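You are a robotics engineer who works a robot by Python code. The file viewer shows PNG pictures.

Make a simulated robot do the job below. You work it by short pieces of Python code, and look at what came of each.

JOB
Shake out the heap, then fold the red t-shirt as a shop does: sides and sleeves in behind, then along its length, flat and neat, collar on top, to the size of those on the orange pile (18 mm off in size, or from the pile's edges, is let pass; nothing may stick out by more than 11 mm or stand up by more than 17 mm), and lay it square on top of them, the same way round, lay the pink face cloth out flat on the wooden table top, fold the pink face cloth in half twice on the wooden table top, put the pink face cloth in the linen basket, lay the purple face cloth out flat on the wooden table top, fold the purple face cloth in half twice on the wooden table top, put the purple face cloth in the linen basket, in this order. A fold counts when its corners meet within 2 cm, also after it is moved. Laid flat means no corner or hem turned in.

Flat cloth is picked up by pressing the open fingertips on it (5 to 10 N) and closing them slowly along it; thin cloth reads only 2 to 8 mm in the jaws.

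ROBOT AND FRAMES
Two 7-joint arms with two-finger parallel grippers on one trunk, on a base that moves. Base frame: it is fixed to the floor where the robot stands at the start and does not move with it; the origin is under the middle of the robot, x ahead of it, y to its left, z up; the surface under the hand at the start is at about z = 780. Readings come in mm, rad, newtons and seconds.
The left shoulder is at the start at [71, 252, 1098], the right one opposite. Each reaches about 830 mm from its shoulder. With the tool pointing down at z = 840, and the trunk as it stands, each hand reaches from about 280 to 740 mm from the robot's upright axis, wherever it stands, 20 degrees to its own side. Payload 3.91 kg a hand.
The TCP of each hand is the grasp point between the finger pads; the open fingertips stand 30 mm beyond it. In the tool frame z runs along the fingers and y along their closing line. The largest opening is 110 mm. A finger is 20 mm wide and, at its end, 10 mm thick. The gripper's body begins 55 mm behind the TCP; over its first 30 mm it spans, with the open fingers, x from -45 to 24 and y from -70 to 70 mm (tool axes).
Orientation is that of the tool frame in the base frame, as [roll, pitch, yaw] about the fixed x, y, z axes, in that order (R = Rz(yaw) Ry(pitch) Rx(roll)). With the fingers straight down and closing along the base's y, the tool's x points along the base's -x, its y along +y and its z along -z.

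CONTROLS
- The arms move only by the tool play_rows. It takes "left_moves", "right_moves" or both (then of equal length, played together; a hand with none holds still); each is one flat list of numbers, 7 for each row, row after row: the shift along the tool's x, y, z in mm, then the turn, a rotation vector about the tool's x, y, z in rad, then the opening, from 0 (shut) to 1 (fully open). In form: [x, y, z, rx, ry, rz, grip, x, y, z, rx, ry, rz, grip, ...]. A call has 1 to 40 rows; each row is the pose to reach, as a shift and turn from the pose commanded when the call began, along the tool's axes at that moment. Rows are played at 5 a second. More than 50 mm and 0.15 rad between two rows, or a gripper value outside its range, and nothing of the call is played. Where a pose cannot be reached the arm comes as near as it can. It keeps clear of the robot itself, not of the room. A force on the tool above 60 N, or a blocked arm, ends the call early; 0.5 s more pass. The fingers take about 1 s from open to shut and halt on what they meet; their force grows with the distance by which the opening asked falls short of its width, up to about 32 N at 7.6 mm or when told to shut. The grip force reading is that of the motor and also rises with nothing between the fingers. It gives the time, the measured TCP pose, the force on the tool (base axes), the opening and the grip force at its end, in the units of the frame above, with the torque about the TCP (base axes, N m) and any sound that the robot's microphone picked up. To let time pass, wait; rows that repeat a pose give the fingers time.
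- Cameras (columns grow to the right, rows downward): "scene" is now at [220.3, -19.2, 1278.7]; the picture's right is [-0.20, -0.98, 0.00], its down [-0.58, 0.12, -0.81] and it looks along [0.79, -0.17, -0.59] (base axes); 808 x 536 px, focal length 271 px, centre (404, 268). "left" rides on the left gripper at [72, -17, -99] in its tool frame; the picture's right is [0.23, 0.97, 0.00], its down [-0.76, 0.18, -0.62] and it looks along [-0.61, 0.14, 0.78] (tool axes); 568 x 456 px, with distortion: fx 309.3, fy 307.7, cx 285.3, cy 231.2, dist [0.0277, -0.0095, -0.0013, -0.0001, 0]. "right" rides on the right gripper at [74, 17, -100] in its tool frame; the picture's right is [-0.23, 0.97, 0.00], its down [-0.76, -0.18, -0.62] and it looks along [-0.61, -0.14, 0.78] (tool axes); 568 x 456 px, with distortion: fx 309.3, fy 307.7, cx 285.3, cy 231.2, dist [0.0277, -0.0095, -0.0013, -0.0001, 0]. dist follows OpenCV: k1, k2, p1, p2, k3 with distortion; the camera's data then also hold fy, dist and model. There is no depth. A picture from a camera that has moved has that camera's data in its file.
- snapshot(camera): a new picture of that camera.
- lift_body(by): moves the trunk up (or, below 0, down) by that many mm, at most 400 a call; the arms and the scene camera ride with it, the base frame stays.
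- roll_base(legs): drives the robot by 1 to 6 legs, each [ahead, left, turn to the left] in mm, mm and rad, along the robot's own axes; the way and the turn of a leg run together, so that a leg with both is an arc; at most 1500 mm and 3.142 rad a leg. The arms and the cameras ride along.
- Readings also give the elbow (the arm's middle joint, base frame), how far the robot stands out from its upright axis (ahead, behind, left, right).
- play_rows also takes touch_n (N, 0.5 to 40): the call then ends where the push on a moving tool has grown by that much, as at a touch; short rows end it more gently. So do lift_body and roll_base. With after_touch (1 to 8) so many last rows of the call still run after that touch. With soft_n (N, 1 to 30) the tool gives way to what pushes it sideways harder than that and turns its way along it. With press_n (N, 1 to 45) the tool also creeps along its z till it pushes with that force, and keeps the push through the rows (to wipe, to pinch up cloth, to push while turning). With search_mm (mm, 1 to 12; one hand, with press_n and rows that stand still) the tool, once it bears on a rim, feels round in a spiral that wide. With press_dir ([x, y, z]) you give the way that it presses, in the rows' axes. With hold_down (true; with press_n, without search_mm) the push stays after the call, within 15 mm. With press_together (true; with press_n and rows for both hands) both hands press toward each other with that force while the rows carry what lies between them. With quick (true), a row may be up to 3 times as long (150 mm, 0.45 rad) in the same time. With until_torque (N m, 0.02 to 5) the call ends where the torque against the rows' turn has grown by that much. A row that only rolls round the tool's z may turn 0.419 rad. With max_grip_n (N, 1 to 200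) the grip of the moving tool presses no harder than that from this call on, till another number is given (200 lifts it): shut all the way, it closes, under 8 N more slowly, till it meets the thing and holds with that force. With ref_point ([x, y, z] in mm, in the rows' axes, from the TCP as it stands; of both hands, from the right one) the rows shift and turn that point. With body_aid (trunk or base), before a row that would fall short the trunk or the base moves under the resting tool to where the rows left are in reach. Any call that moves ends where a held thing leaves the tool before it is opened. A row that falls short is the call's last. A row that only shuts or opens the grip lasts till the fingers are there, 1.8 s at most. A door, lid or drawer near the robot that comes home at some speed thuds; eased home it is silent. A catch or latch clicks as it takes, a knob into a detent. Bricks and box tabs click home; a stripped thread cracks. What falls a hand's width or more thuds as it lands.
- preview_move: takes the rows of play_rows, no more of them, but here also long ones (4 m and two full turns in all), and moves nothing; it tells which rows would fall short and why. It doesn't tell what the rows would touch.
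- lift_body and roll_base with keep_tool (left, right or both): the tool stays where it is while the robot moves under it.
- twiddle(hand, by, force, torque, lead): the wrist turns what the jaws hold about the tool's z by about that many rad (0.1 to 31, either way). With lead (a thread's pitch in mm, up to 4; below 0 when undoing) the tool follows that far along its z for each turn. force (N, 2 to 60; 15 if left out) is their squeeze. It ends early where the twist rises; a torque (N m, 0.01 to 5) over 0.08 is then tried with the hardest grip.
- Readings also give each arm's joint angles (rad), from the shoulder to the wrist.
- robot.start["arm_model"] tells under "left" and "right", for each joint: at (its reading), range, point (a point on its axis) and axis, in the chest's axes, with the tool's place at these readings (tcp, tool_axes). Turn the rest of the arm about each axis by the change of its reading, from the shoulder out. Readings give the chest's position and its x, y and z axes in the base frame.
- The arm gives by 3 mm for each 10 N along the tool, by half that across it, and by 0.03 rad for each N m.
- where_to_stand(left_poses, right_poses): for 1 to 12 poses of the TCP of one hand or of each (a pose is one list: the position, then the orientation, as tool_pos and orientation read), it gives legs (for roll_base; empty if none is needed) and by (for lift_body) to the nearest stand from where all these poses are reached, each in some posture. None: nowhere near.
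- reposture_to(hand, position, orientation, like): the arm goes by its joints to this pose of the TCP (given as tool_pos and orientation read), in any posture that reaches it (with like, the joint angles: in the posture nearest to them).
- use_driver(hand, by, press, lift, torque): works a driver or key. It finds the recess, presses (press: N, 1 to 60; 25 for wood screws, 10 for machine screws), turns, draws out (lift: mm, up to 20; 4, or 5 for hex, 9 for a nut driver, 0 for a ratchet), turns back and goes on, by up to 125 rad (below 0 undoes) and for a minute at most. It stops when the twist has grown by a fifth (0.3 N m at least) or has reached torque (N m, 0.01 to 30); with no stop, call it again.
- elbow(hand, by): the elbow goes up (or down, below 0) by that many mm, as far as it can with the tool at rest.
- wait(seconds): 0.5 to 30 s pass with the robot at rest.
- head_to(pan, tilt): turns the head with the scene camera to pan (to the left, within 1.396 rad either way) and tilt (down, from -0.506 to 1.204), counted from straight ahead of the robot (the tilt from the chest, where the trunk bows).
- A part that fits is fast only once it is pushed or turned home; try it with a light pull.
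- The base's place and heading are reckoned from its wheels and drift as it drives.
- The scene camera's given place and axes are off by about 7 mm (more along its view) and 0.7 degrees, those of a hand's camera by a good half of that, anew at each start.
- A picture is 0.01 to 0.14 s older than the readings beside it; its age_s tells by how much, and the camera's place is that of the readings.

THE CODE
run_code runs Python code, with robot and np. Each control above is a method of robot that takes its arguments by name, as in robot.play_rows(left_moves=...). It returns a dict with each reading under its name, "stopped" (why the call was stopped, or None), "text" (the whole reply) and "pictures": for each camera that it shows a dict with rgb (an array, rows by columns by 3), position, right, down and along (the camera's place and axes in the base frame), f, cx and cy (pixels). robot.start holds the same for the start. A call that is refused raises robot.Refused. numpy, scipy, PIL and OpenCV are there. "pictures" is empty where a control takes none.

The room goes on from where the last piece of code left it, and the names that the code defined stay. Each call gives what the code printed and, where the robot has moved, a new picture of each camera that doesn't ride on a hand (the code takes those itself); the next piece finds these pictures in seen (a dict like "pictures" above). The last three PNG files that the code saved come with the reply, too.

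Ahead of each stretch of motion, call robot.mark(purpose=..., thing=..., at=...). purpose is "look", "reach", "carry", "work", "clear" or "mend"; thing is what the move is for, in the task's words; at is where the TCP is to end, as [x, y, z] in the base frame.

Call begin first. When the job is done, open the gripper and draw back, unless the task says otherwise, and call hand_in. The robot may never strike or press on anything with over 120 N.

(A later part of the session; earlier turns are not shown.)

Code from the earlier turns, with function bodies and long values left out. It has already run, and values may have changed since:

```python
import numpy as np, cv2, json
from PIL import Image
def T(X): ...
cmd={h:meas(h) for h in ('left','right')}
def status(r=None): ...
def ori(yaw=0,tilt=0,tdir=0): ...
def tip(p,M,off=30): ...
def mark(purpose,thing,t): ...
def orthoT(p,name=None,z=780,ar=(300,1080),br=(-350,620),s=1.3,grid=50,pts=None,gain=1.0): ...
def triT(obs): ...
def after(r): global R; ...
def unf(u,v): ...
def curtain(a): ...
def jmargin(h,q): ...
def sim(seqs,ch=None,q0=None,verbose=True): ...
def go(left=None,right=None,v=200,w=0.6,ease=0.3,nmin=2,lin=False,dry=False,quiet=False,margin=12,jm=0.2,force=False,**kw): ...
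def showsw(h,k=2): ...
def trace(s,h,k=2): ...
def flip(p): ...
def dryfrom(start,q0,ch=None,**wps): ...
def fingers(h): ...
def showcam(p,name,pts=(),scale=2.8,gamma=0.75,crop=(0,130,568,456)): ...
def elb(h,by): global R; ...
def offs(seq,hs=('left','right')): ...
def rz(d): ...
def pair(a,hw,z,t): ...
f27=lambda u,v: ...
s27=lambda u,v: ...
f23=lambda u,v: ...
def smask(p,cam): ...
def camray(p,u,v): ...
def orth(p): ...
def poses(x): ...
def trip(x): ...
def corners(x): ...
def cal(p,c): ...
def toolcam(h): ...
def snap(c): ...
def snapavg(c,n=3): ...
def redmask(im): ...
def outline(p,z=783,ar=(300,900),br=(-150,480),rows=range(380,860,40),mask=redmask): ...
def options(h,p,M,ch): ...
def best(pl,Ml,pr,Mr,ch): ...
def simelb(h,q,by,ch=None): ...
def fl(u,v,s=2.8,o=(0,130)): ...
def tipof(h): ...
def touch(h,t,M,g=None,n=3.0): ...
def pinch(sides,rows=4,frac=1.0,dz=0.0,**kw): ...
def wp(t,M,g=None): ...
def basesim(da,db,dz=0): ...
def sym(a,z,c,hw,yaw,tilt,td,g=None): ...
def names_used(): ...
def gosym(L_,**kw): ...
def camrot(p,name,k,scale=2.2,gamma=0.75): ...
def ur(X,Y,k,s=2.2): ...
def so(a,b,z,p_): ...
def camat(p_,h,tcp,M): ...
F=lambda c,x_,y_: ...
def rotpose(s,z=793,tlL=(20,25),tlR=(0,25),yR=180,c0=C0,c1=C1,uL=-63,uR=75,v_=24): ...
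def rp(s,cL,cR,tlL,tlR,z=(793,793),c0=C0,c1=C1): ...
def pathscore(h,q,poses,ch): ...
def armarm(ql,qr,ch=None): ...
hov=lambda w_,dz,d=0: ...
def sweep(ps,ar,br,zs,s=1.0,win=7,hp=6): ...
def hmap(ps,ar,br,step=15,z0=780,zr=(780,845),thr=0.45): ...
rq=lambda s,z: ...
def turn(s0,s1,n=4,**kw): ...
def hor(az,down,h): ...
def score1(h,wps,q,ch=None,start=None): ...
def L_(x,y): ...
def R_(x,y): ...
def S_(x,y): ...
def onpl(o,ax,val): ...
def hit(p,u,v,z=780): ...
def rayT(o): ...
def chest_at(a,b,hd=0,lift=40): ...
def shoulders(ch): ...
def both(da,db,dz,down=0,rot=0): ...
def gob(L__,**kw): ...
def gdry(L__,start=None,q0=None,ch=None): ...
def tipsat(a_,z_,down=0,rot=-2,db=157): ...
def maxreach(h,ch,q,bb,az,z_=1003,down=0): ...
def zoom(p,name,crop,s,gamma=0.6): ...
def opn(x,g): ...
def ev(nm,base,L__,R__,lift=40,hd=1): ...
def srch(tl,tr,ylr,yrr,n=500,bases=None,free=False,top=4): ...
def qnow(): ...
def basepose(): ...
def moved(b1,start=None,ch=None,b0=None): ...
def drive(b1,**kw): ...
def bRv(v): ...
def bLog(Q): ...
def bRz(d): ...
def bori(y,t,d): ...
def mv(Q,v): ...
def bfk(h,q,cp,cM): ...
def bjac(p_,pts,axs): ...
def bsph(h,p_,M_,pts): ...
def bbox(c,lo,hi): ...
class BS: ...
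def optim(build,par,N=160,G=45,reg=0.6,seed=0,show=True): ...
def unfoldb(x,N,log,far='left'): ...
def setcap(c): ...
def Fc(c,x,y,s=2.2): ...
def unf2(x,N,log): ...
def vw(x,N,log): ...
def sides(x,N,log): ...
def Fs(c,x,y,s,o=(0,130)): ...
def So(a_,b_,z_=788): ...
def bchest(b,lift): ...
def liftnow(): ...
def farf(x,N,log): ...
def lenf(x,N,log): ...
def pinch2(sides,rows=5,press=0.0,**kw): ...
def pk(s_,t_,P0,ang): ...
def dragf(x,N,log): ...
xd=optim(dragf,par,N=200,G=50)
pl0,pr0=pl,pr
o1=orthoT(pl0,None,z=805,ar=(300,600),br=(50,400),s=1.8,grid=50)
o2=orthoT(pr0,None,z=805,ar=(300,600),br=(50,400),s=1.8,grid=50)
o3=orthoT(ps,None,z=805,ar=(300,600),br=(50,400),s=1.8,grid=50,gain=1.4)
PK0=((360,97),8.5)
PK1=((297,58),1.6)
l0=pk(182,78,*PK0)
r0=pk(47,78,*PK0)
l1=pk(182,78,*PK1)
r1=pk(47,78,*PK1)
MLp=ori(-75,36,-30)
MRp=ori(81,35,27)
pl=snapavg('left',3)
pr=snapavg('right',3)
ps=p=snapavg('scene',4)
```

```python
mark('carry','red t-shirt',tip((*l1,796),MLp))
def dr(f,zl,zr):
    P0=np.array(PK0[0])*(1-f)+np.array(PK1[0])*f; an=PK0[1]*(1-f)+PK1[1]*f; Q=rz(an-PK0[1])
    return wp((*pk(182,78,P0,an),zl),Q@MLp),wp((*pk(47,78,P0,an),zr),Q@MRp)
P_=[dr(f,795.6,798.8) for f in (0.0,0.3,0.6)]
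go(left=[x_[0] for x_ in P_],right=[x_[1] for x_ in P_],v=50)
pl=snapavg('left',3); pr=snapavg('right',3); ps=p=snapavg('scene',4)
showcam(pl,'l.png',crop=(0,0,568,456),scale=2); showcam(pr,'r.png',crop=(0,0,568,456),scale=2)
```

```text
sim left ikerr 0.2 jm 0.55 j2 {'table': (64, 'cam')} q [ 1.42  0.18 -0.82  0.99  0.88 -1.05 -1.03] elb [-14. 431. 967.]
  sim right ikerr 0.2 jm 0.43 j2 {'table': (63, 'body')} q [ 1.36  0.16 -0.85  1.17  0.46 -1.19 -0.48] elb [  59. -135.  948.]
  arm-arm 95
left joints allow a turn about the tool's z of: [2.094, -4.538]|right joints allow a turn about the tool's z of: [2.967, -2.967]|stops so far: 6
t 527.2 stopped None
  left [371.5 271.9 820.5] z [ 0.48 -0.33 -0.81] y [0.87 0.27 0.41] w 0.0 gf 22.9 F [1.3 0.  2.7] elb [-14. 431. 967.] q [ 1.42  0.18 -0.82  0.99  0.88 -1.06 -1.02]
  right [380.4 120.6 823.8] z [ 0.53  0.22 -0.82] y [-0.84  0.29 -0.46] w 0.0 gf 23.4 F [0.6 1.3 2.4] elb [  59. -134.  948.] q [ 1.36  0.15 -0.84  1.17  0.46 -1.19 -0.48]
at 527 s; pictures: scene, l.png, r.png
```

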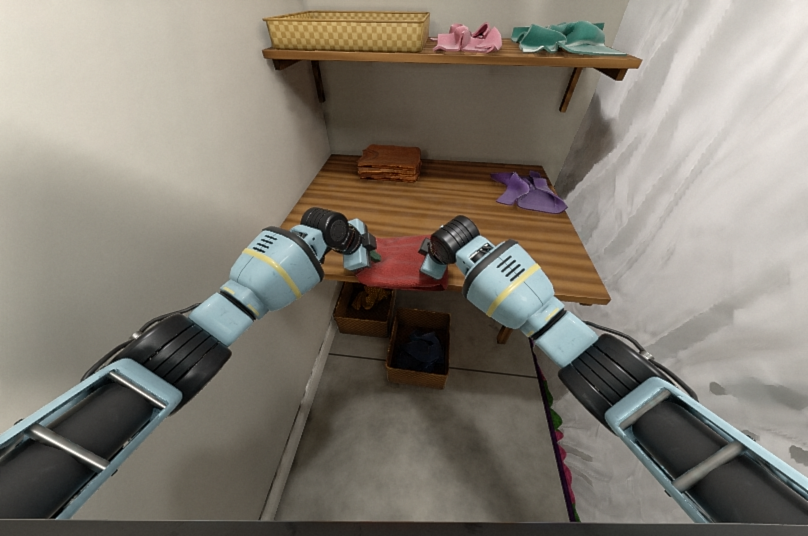

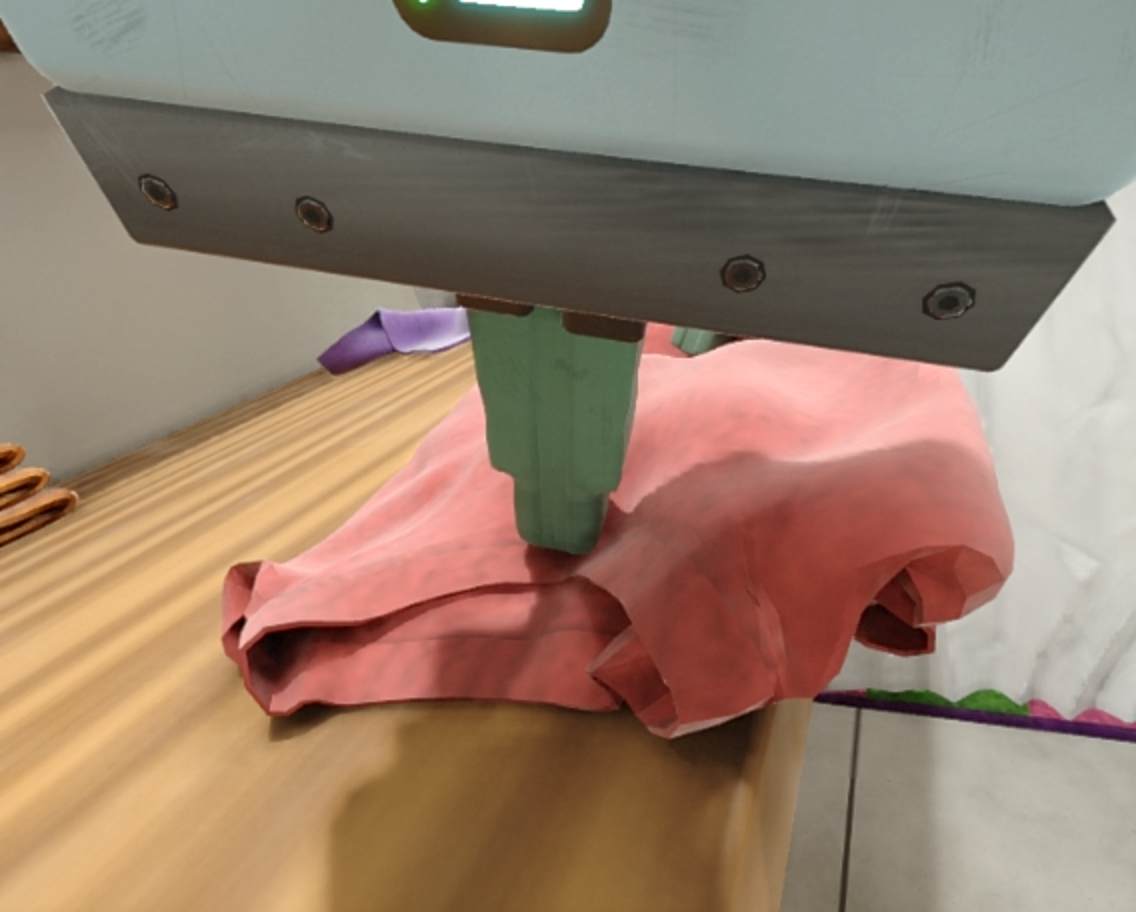

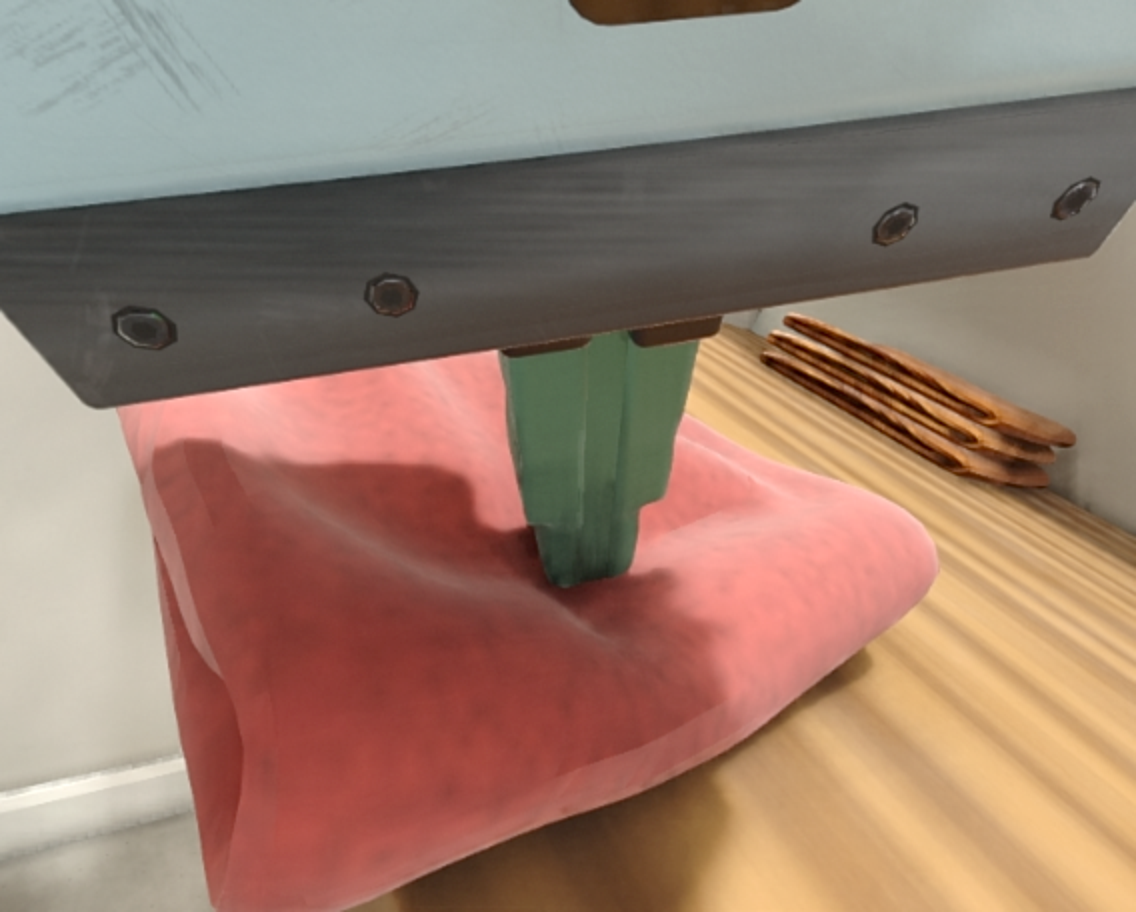

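```python
print('edge L',onpl(Fc(pl,812,702,2),2,776),onpl(Fc(pl,783,905,2),2,776),'flat end',onpl(Fc(pl,755,760,2),2,780),onpl(Fc(pl,733,905,2),2,780))
print('edge R',onpl(Fc(pr,385,889,2),2,776),onpl(Fc(pr,355,908,2),2,776))
for z_ in (770,778,786): print(z_,'hem corner',onpl(Fc(pl,934,652,2),2,z_),'fold corner',onpl(Fc(pr,212,905,2),2,z_),'near edge',onpl(Fc(pr,158,545,2),2,z_))
orthoT(ps,'o.png',z=780,ar=(250,560),br=(0,400),s=2.6,grid=50,gain=1.5)
```

```text
edge L [324.1 287.9 776. ] [322.5 322.6 776. ] flat end [329.3 305.  780. ] [327.2 326.8 780. ]
edge R [342.4  78.6 776. ] [337.9  77.7 776. ]
770 hem corner [306.5 265.6 770. ] fold corner [322.8  87.  770. ] near edge [318.9 163.3 770. ]
778 hem corner [305.6 274.5 778. ] fold corner [321.3  83.  778. ] near edge [317.6 153.2 778. ]
786 hem corner [304.8 283.5 786. ] fold corner [319.8  79.1 786. ] near edge [316.4 143.1 786. ]
at 527 s; pictures: o.png
```

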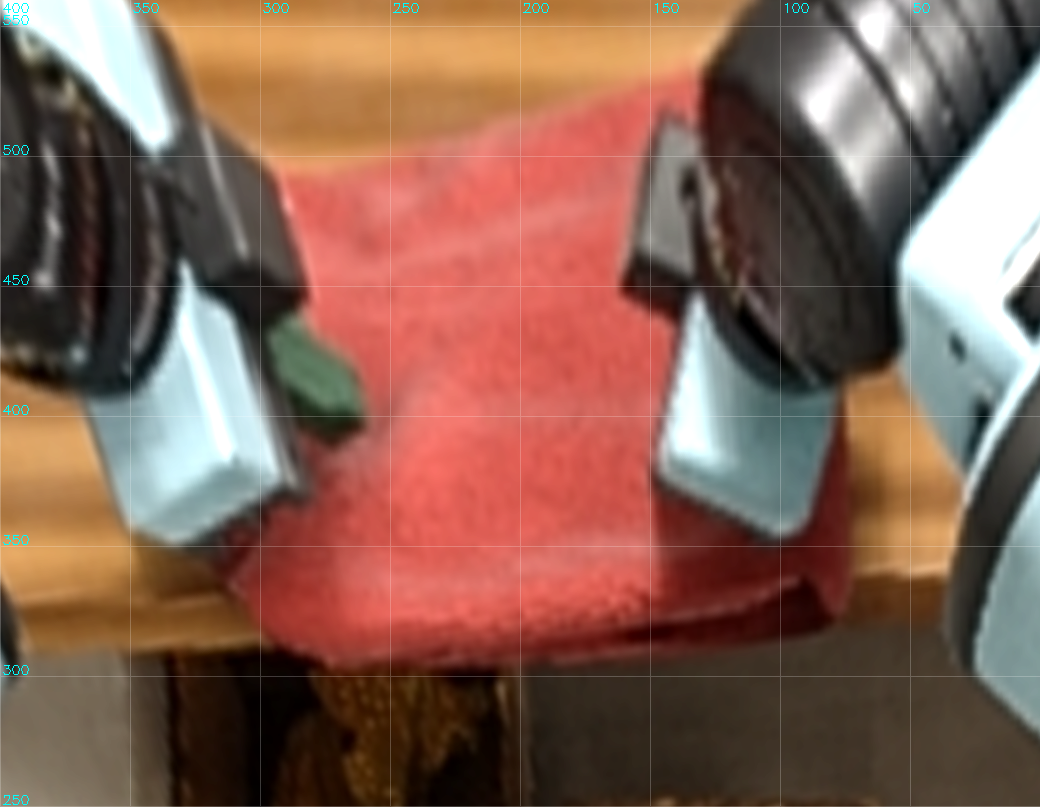

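```python
PK1=((299,58),1.9)
P_=[dr(f,795.8,798.8) for f in (0.95,)]
go(left=[x_[0] for x_ in P_],right=[x_[1] for x_ in P_],v=50,quiet=True)
tl,tr=tipof('left').copy(),tipof('right').copy(); print(tl,tr)
pl=snapavg('left',3); pr=snapavg('right',3)
showcam(pl,'l.png',crop=(0,0,568,456),scale=1.5); showcam(pr,'r.png',crop=(0,0,568,456),scale=1.5)
HL=hor(-6,0,'left'); HR=hor(16,0,'right')
def levf(x,N,log):
    s=BS(N,log=log)
    s.move(((tl[0]-4,tl[1],835),cmd['left'][1]),((tr[0]-4,tr[1],838),cmd['right'][1]),n=1)
    s.move(((x['a1'],x['b1'],x['z3']),(-96,x['t1'],-6)),((x['a1'],x['b2'],x['z3']),(106,x['t1'],16)),n=4)
    s.swv(x['sw'],0,n=2)
    s.base(None,lift=-95,keep=False,n=2)
    s.move(((262,211,800),(-96,90,-6)),((262,92,800),(106,90,16)),n=2)
    s.move(((275,210,789),(-96,90,-6)),((275,95,789),(106,90,16)),n=1)
    s.move(((320,206,795),(-96,90,-6)),((328,106,795),(106,90,16)),n=1)
    s.pen=0.3*np.abs(x['z3']-(liftnow()+95)-805)
    return s
xl=optim(levf,dict(a1=(270,240,285),b1=(212,190,240),b2=(92,60,110),z3=(935,900,1000),t1=(88,70,90),sw=(0,-0.6,0.6)),G=20)
```

```text
left joints allow a turn about the tool's z of: [2.094, -4.363]|right joints allow a turn about the tool's z of: [2.793, -3.491]|stops so far: 6
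[372.91 244.85 795.8 ] [378.16 109.95 798.8 ]
score 31.7 min 32.2 {'a1': 271.0, 'b1': 204.0, 'b2': 90.0, 'z3': 937.0, 't1': 89.0, 'sw': 0.02}
  move {} Lelb [-15. 443. 968.] Relb [  58. -160.  944.] tips [369. 245. 835.] [374. 110. 838.]
  move {'lwall': 32} Lelb [-128.  467.  869.] Relb [ -11. -269.  903.] tips [271. 204. 937.] [271.  90. 937.]
  swivel {'lwall': 44} Lelb [-126.  469.  871.] Relb [ -11. -269.  903.] tips [271. 204. 937.] [271.  90. 937.]
  base {'lwall': 44} Lelb [-125.  467.  730.] Relb [  -8. -268.  761.] tips [271. 204. 805.] [271.  90. 805.]
  move {'lwall': 39} Lelb [-137.  474.  727.] Relb [ -15. -267.  756.] tips [262. 211. 800.] [262.  92. 800.]
  move {'lwall': 44} Lelb [-133.  469.  727.] Relb [ -12. -263.  755.] tips [275. 210. 789.] [275.  95. 789.]
  move {} Lelb [-102.  454.  738.] Relb [  13. -244.  767.] tips [320. 206. 795.] [328. 106. 795.]
at 529 s; pictures: scene, l.png, r.png
```

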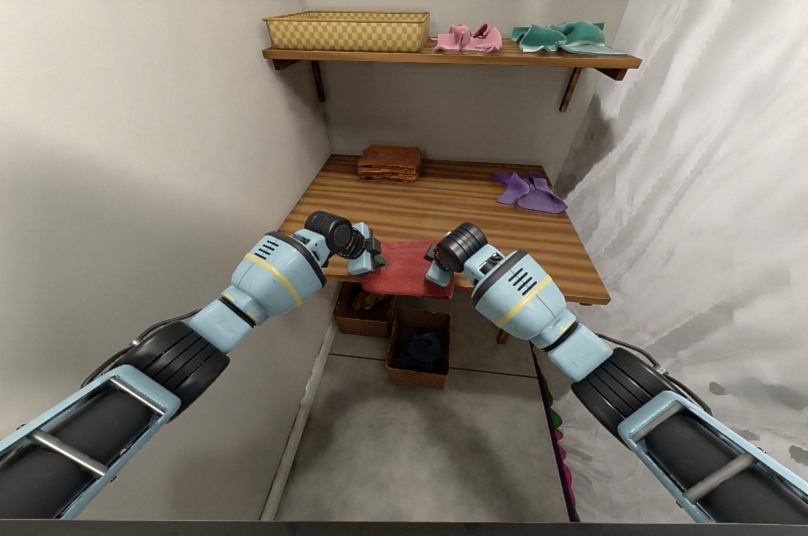

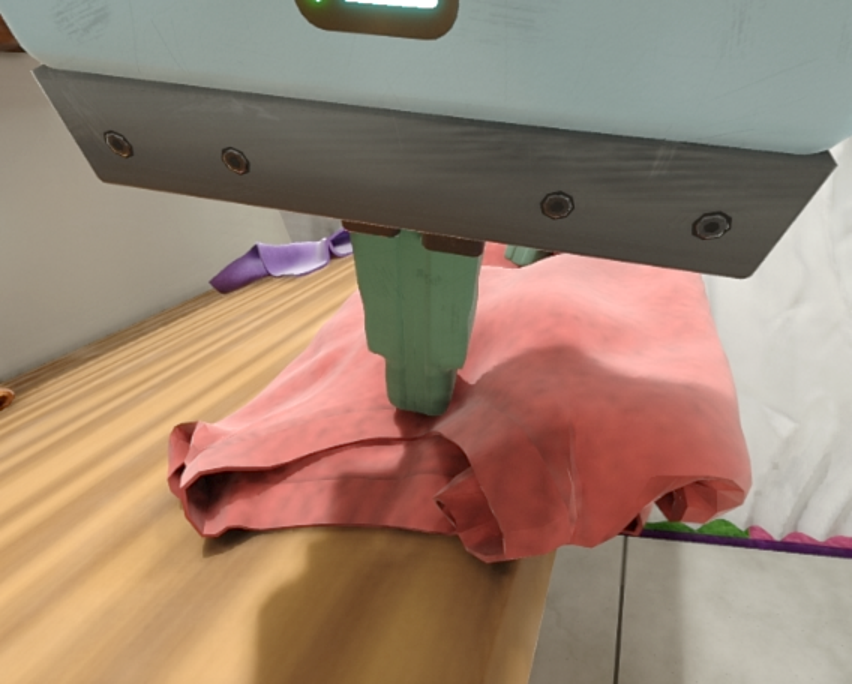

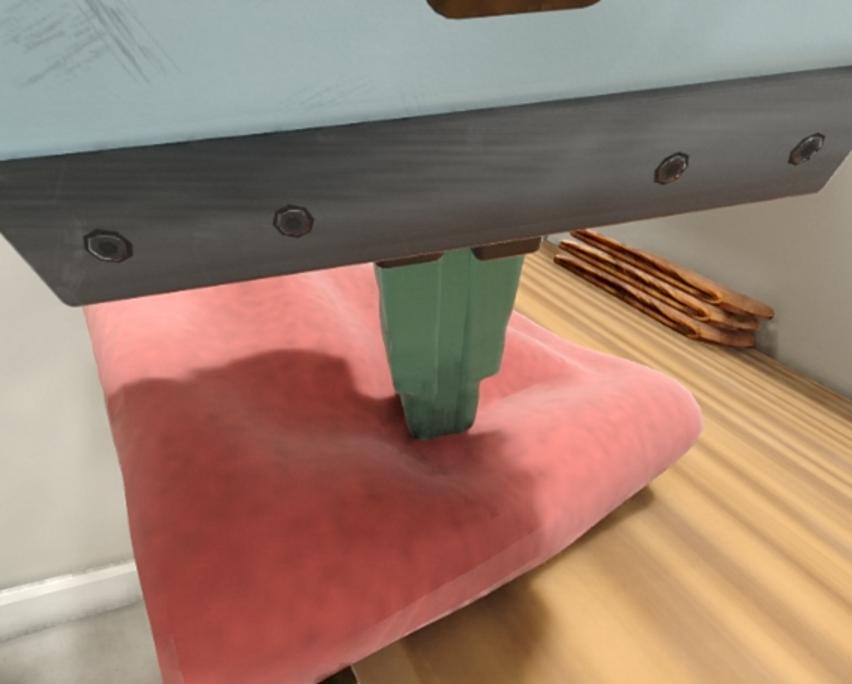

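```python
mark('reach','red t-shirt',(235,150,795))
go(left=[wp((tl[0]-3,tl[1],830),cmd['left'][1],0.0),wp((325,225,890),ori(-88,60,-17),0.4),wp((266,207,930),HL,0.75)],
   right=[wp((tr[0]-3,tr[1],833),cmd['right'][1],0.0),wp((328,100,890),ori(92,60,18),0.4),wp((268,92,930),HR,0.75)],v=170,w=0.7)
after(robot.lift_body(by=-(liftnow()+95)))
p=ps=snapavg('scene',4); zoom(p,'s.png',(300,170,520,340),5,0.8)
pl=snapavg('left',3); pr=snapavg('right',3); camrot(pl,'l.png',1); camrot(pr,'r.png',-1)
print(tipof('left'),tipof('right'))
```

```text
sim left ikerr 0.2 jm 0.6 j2 {'wall': (30, 'elbow')} q [ 0.91  0.33 -0.94  1.93 -0.7  -0.86 -0.43] elb [-147.  458.  856.]
  sim right ikerr 0.2 jm 0.57 j4 {} q [ 1.01  0.52 -1.1   2.04 -0.73 -1.09 -0.23] elb [ -28. -263.  889.]
  arm-arm 77
left joints allow a turn about the tool's z of: [4.014, -1.92]|right joints allow a turn about the tool's z of: [2.967, -3.84]|stops so far: 6
t 531.4 stopped None
  left [236.3 210.3 930.4] z [ 0.99 -0.1  -0.01] y [0.01 0.   1.  ] w 82.5 gf 0.1 F [ 0.6 -2.  -1.1] elb [-148.  455.  855.] q [ 0.9   0.32 -0.93  1.93 -0.69 -0.86 -0.45]
  right [238.4  84.2 930. ] z [ 0.96  0.27 -0.  ] y [-0.  0. -1.] w 83.0 gf 0.1 F [ 0.7  0.5 -1.3] elb [ -27. -262.  889.] q [ 1.01  0.52 -1.1   2.04 -0.73 -1.1  -0.23]
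t 533.6 stopped None
  left [236.7 210.8 798.9] z [ 0.99 -0.1  -0.  ] y [ 0. -0.  1.] w 82.5 gf 0.1 F [ 0.6 -2.1 -0.9] elb [-185.  401.  690.] q [ 0.81  0.16 -0.7   1.99 -0.68 -0.71 -0.75]
  right [238.7  84.7 798.4] z [ 0.96  0.27 -0.01] y [-0.01  0.   -1.  ] w 83.0 gf 0.0 F [ 0.5  0.5 -1. ] elb [-111. -204.  693.] q [ 0.77  0.28 -0.71  2.1  -0.76 -0.83 -0.62]
base [-310.64   92.79] 0.147 [600.0, 320.0, 350.0, 400.0] chest [-245.22  104.24 1022.4 ] [ 0.81  0.12 -0.58] [-270.0, 244.0]
[266.55 207.69 798.8 ] [267.61  92.84 798.24]
at 534 s; pictures: scene, s.png, l.png, r.png
```

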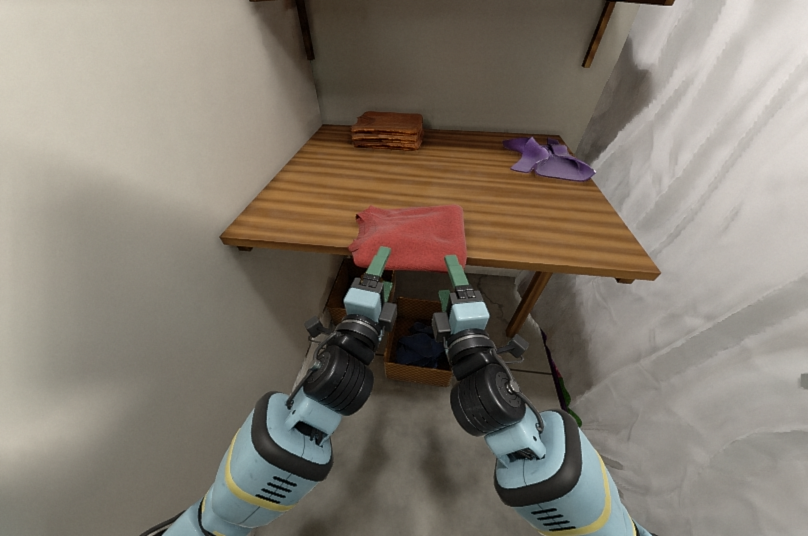

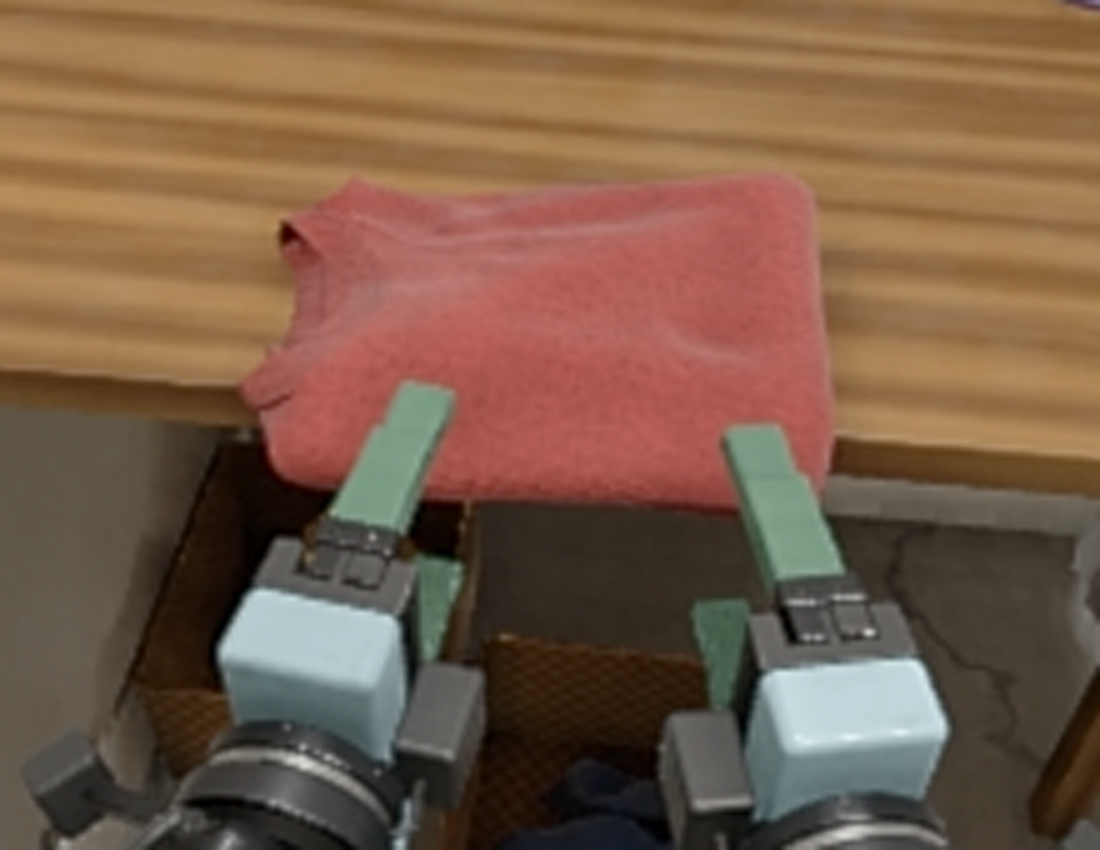

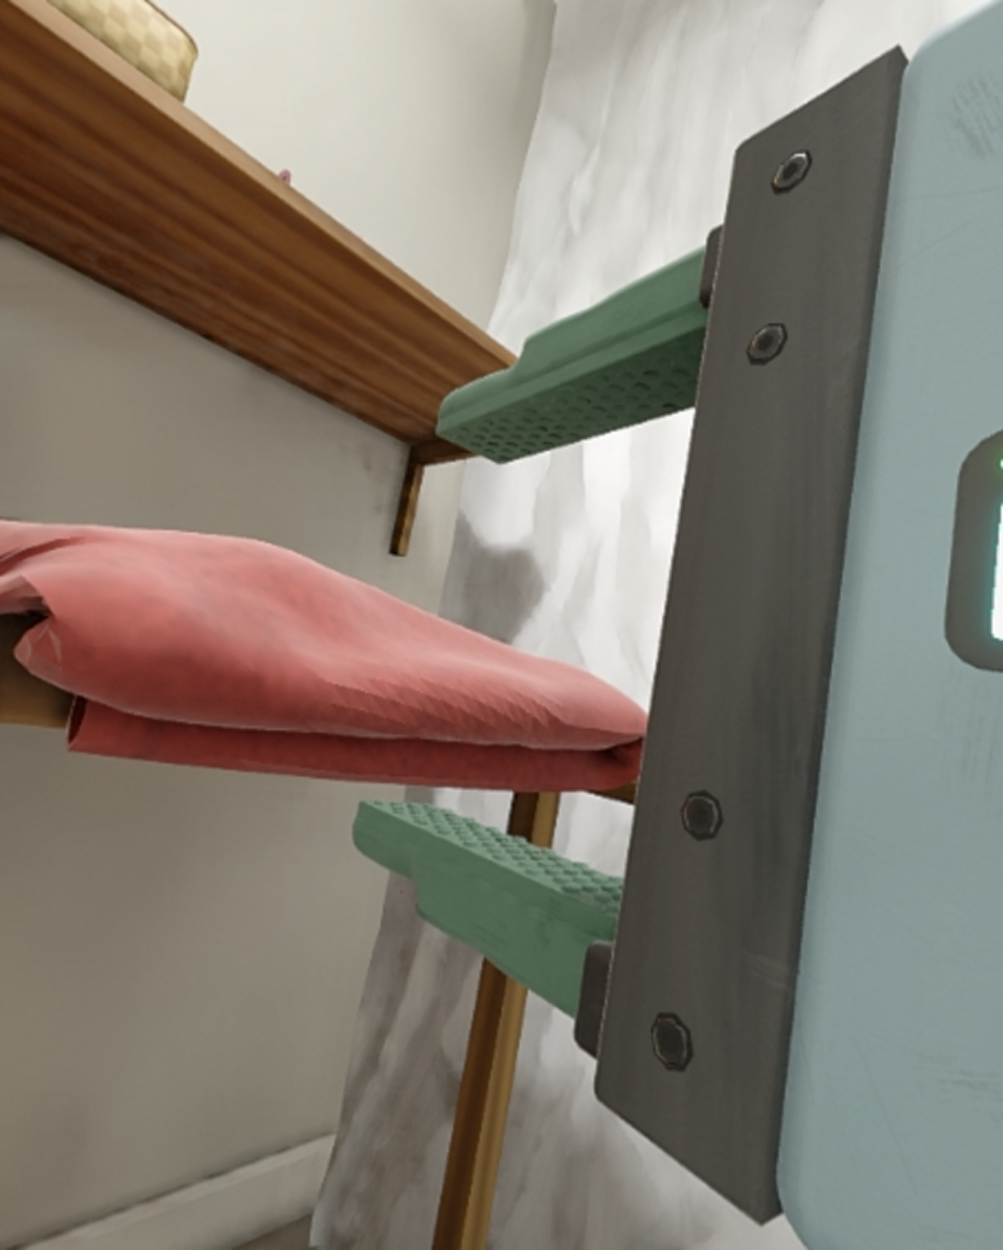

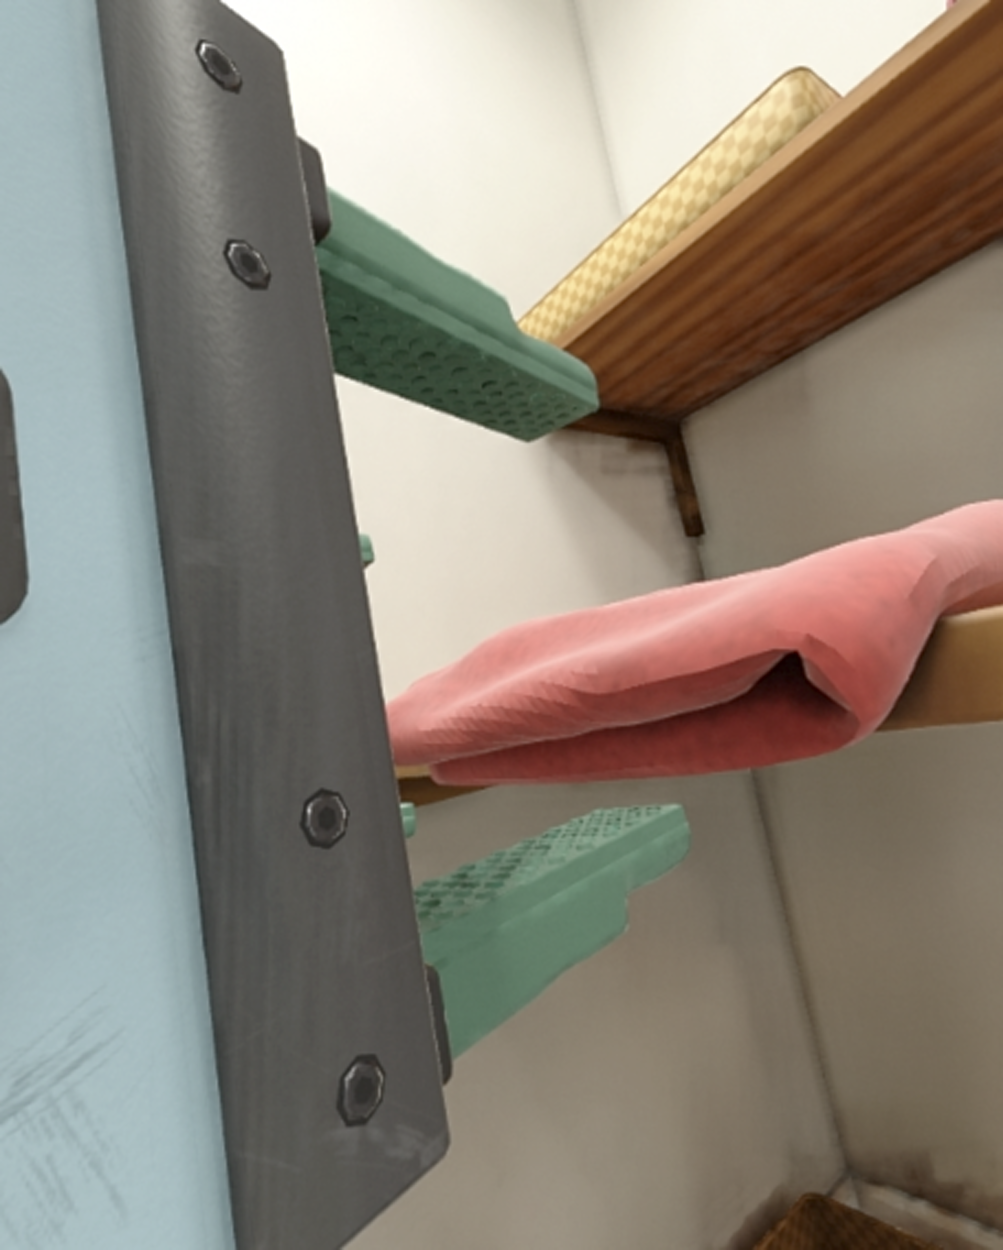

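```python
print('hem corner',triT([L_(72,750),R_(437,783)]))
print('fold corner',triT([L_(640,775),R_(862,735)]))
for nm,o in dict(Lbot=L_(5,722),Lbot2=L_(66,727),Lbot3=L_(600,794),Lbot4=L_(633,803),Rtop=R_(998,609),Rtop2=R_(940,618),Rbot=R_(998,722),Rbot2=R_(885,730),Rbot3=R_(405,805),Rtop3=R_(405,768)).items(): print(nm,[onpl(o,0,a_) for a_ in (320,328,336)])
for nm,o in dict(l1=L_(250,772),l2=L_(400,785),l3=L_(500,791),r1=R_(760,768),r2=R_(680,778),r3=R_(560,782)).items(): print(nm,[onpl(o,0,a_) for a_ in (305,315)])
orthoT(ps,'o.png',z=795,ar=(250,560),br=(0,400),s=2.6,grid=25,gain=1.5)
```

```text
hem corner (array([317. , 257.2, 757.4]), [3.0, 3.0])
fold corner (array([300.2,  59.1, 765.2]), [0.3, 0.3])
Lbot [array([320. , 270.1, 758.8]), array([328. , 268.8, 757.8]), array([336. , 267.5, 756.9])]
Lbot2 [array([320. , 258.8, 759. ]), array([328. , 257. , 758.1]), array([336. , 255.2, 757.2])]
Lbot3 [array([320. ,  57.4, 753.7]), array([328. ,  46.7, 752.5]), array([336. ,  36. , 751.4])]
Lbot4 [array([320. ,  31.9, 751. ]), array([328. ,  20.2, 749.7]), array([336. ,   8.4, 748.4])]
Rtop [array([320. ,  38.2, 783.7]), array([328. ,  40.8, 783.9]), array([336. ,  43.3, 784.2])]
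Rtop2 [array([320. ,  48.1, 784.4]), array([328. ,  51.1, 784.6]), array([336. ,  54.2, 784.9])]
Rbot [array([320. ,  43.5, 762.8]), array([328. ,  46.4, 761.9]), array([336. ,  49.2, 761.1])]
Rbot2 [array([320. ,  64.3, 763.4]), array([328. ,  68.2, 762.5]), array([336. ,  72.1, 761.7])]
Rbot3 [array([320. , 296.5, 750.9]), array([328. , 312.5, 749.4]), array([336. , 328.4, 747.9])]
Rtop3 [array([320. , 290.2, 768.4]), array([328. , 305.8, 767.9]), array([336. , 321.4, 767.3])]
l1 [array([305. , 220.9, 754.2]), array([315. , 216.2, 752.7])]
l2 [array([305. , 174.5, 753.6]), array([315. , 167. , 752.1])]
l3 [array([305. , 132.7, 754. ]), array([315. , 122.7, 752.5])]
r1 [array([305. ,  86.4, 759.2]), array([315. ,  93.3, 757.8])]
r2 [array([305. , 110.1, 758. ]), array([315. , 118.8, 756.5])]
r3 [array([305. , 158.1, 759. ]), array([315. , 170.2, 757.5])]
at 534 s; pictures: o.png
```

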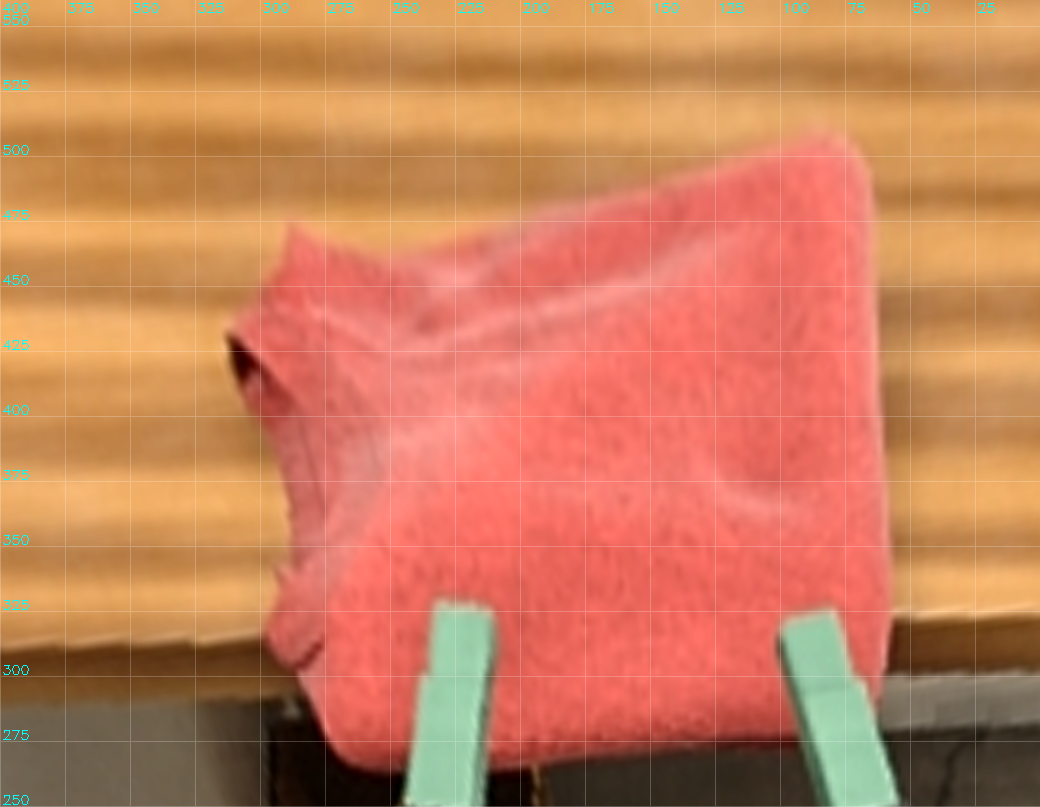

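```python
mark('reach','red t-shirt',(295,155,789))
go(left=[wp((283,211,789.5),HL,0.75),wp((324,208,789),HL,0.75)],right=[wp((285,92,791),HR,0.75),wp((327,102,791),HR,0.75)],v=70,margin=-30)
pl=snapavg('left',3); pr=snapavg('right',3); camrot(pl,'l.png',1); camrot(pr,'r.png',-1)
```

```text
sim left ikerr 0.2 jm 0.5 j2 {} q [ 0.93  0.1  -0.67  1.78 -0.67 -0.61 -0.71] elb [-145.  390.  701.]
  sim right ikerr 0.0 jm 0.53 j4 {} q [ 0.89  0.25 -0.68  1.9  -0.72 -0.74 -0.58] elb [ -71. -188.  703.]
  arm-arm 68
left joints allow a turn about the tool's z of: [4.014, -1.222]|right joints allow a turn about the tool's z of: [1.571, -3.84]|stops so far: 6
t 535.3 stopped None
  left [295.  211.1 787.6] z [ 0.99 -0.1  -0.01] y [ 0.01 -0.    1.  ] w 82.5 gf 0.0 F [ 0.1 -2.2 -1.3] elb [-145.  388.  701.] q [ 0.92  0.1  -0.67  1.78 -0.67 -0.61 -0.71]
  right [298.6  93.3 789.5] z [0.96 0.27 0.  ] y [ 0. -0. -1.] w 83.0 gf 0.0 F [ 0.4  0.4 -1.4] elb [ -73. -186.  702.] q [ 0.89  0.24 -0.67  1.9  -0.74 -0.73 -0.59]
at 535 s; pictures: scene, l.png, r.png
```

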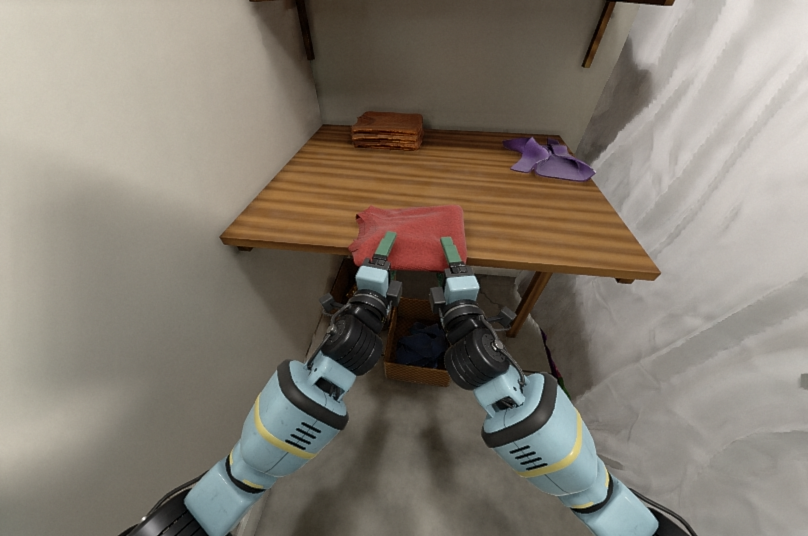

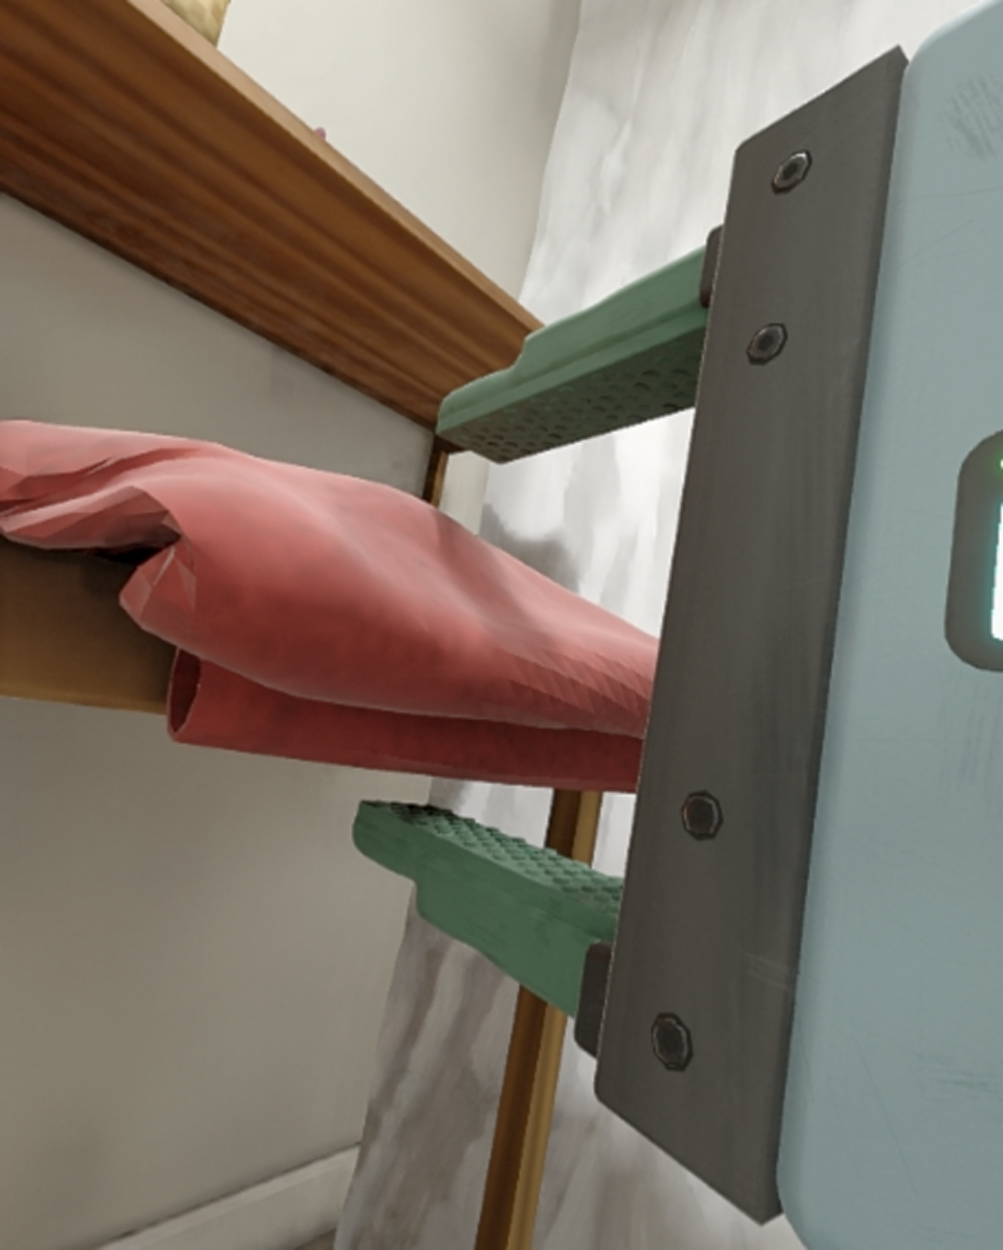

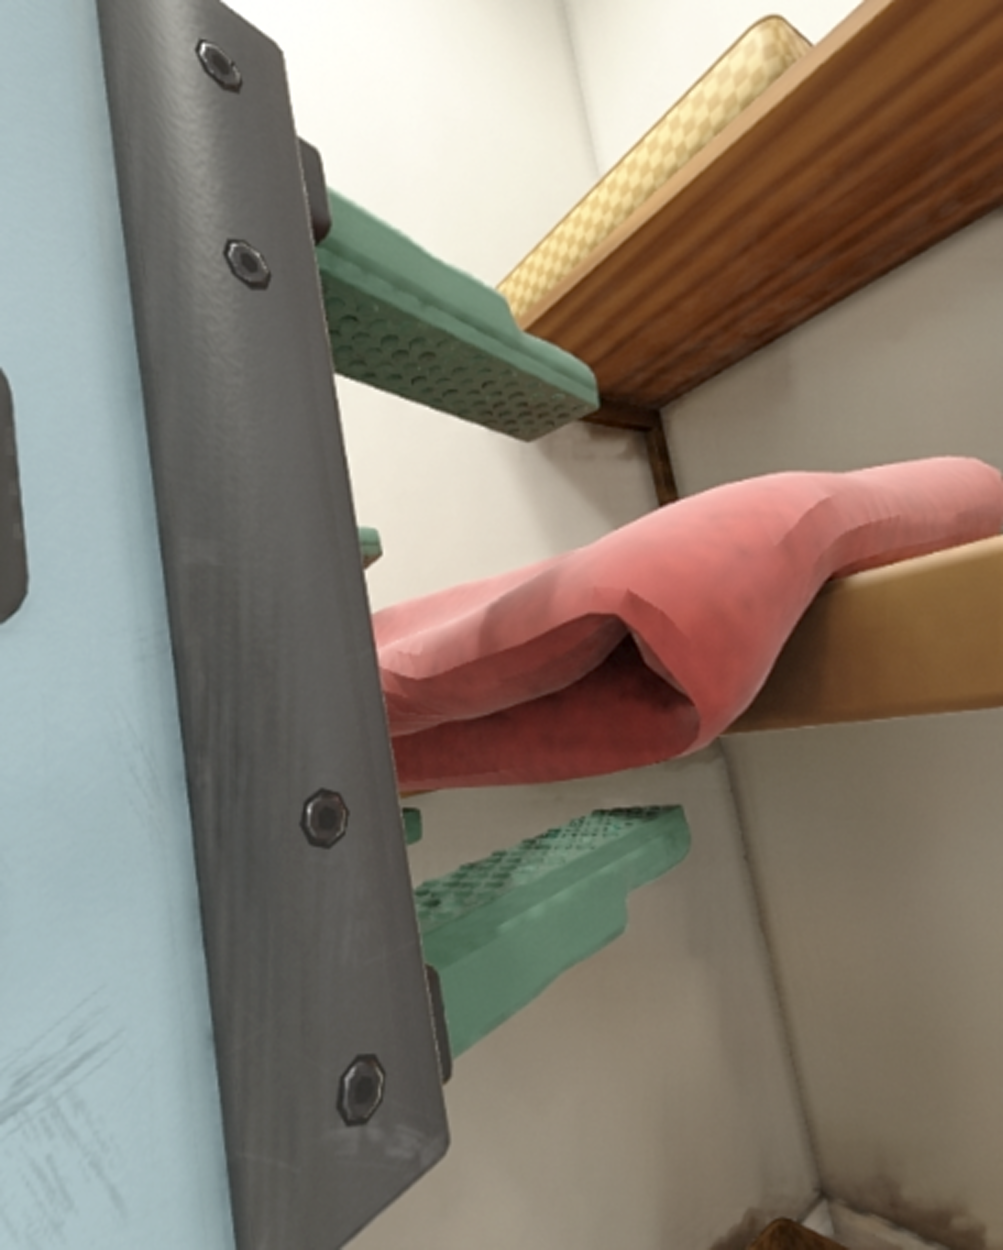

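```python
for nm,o in dict(hemc=L_(174,741),Lbot=L_(5,697),Lbot2=L_(165,714),l1=L_(330,766),l2=L_(450,781),Rtop=R_(998,538),Rtop2=R_(832,578),Rbot=R_(998,708),Rbot2=R_(725,734),r0=R_(700,750),r1=R_(600,775),r2=R_(500,786)).items(): print(nm,[onpl(o,0,a_).tolist() for a_ in (305,315,325,335)])
print(T(pl['position']),T(pr['position']))
print('finger tips', onpl(L_(360,802),0,325),onpl(L_(418,803),0,323),onpl(R_(683,806),0,330),onpl(R_(632,806),0,324))
```

```text
hemc [[305.0, 261.3, 755.6], [315.0, 257.8, 754.4], [325.0, 254.2, 753.2], [335.0, 250.7, 752.0]]
Lbot [[305.0, 282.9, 759.1], [315.0, 281.4, 758.2], [325.0, 279.8, 757.3], [335.0, 278.3, 756.5]]
Lbot2 [[305.0, 263.5, 759.4], [315.0, 260.2, 758.5], [325.0, 256.8, 757.7], [335.0, 253.5, 756.8]]
l1 [[305.0, 234.3, 753.9], [315.0, 228.3, 752.5], [325.0, 222.3, 751.2], [335.0, 216.3, 749.8]]
l2 [[305.0, 206.1, 753.0], [315.0, 197.4, 751.6], [325.0, 188.8, 750.1], [335.0, 180.2, 748.7]]
Rtop [[305.0, 21.4, 780.1], [315.0, 24.4, 781.3], [325.0, 27.4, 782.5], [335.0, 30.4, 783.7]]
Rtop2 [[305.0, 37.8, 780.8], [315.0, 42.9, 782.1], [325.0, 47.9, 783.3], [335.0, 53.0, 784.6]]
Rbot [[305.0, 25.3, 764.0], [315.0, 28.8, 763.2], [325.0, 32.3, 762.3], [335.0, 35.8, 761.5]]
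Rbot2 [[305.0, 57.1, 764.3], [315.0, 64.5, 763.5], [325.0, 72.0, 762.7], [335.0, 79.5, 761.9]]
r0 [[305.0, 61.8, 762.5], [315.0, 69.8, 761.4], [325.0, 77.9, 760.4], [335.0, 86.0, 759.4]]
r1 [[305.0, 83.0, 759.9], [315.0, 93.8, 758.5], [325.0, 104.5, 757.1], [335.0, 115.3, 755.8]]
r2 [[305.0, 112.4, 758.9], [315.0, 126.9, 757.5], [325.0, 141.3, 756.0], [335.0, 155.8, 754.5]]
[196.58 299.72 768.54] [225.77  -2.21 770.71]
finger tips [325.  213.1 744.1] [323.  198.8 744.9] [330.   88.8 749.7] [324.   96.2 750.9]
at 535 s; pictures: none, as the robot has not moved
```

```python
mark('reach','red t-shirt',(290,155,805))
go(left=[wp((324,208,796),HL,0.75),wp((317,208.7,803),HL,0.62),wp((312,209.3,806.5),HL,0.41)],right=[wp((327,102,799),HR,0.75),wp((323,101,804),HR,0.6),wp((320,100,806.5),HR,0.41)],v=18,ease=0.2,margin=-30)
pl=snapavg('left',3); pr=snapavg('right',3); camrot(pl,'l.png',1); camrot(pr,'r.png',-1)
```

```text
sim left ikerr 0.0 jm 0.5 j2 {} q [ 0.93  0.13 -0.68  1.86 -0.62 -0.68 -0.75] elb [-146.  397.  702.]
  sim right ikerr 0.1 jm 0.64 j2 {} q [ 0.9   0.26 -0.68  1.96 -0.68 -0.78 -0.63] elb [ -69. -191.  704.]
  arm-arm 68
left joints allow a turn about the tool's z of: [4.014, -1.222]|right joints allow a turn about the tool's z of: [1.571, -3.84]|stops so far: 6
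t 537.4 stopped None
  left [283.1 212.5 805.2] z [ 0.99 -0.11 -0.01] y [ 0.01 -0.    1.  ] w 44.8 gf 0.2 F [ 0.6 -2.6 -1.1] elb [-145.  398.  702.] q [ 0.93  0.13 -0.69  1.86 -0.61 -0.68 -0.75]
  right [291.4  91.5 805.3] z [0.96 0.27 0.  ] y [ 0. -0. -1.] w 45.0 gf 0.0 F [ 0.5  0.5 -1.3] elb [ -70. -190.  704.] q [ 0.9   0.25 -0.68  1.96 -0.69 -0.78 -0.63]
at 538 s; pictures: scene, l.png, r.png
```

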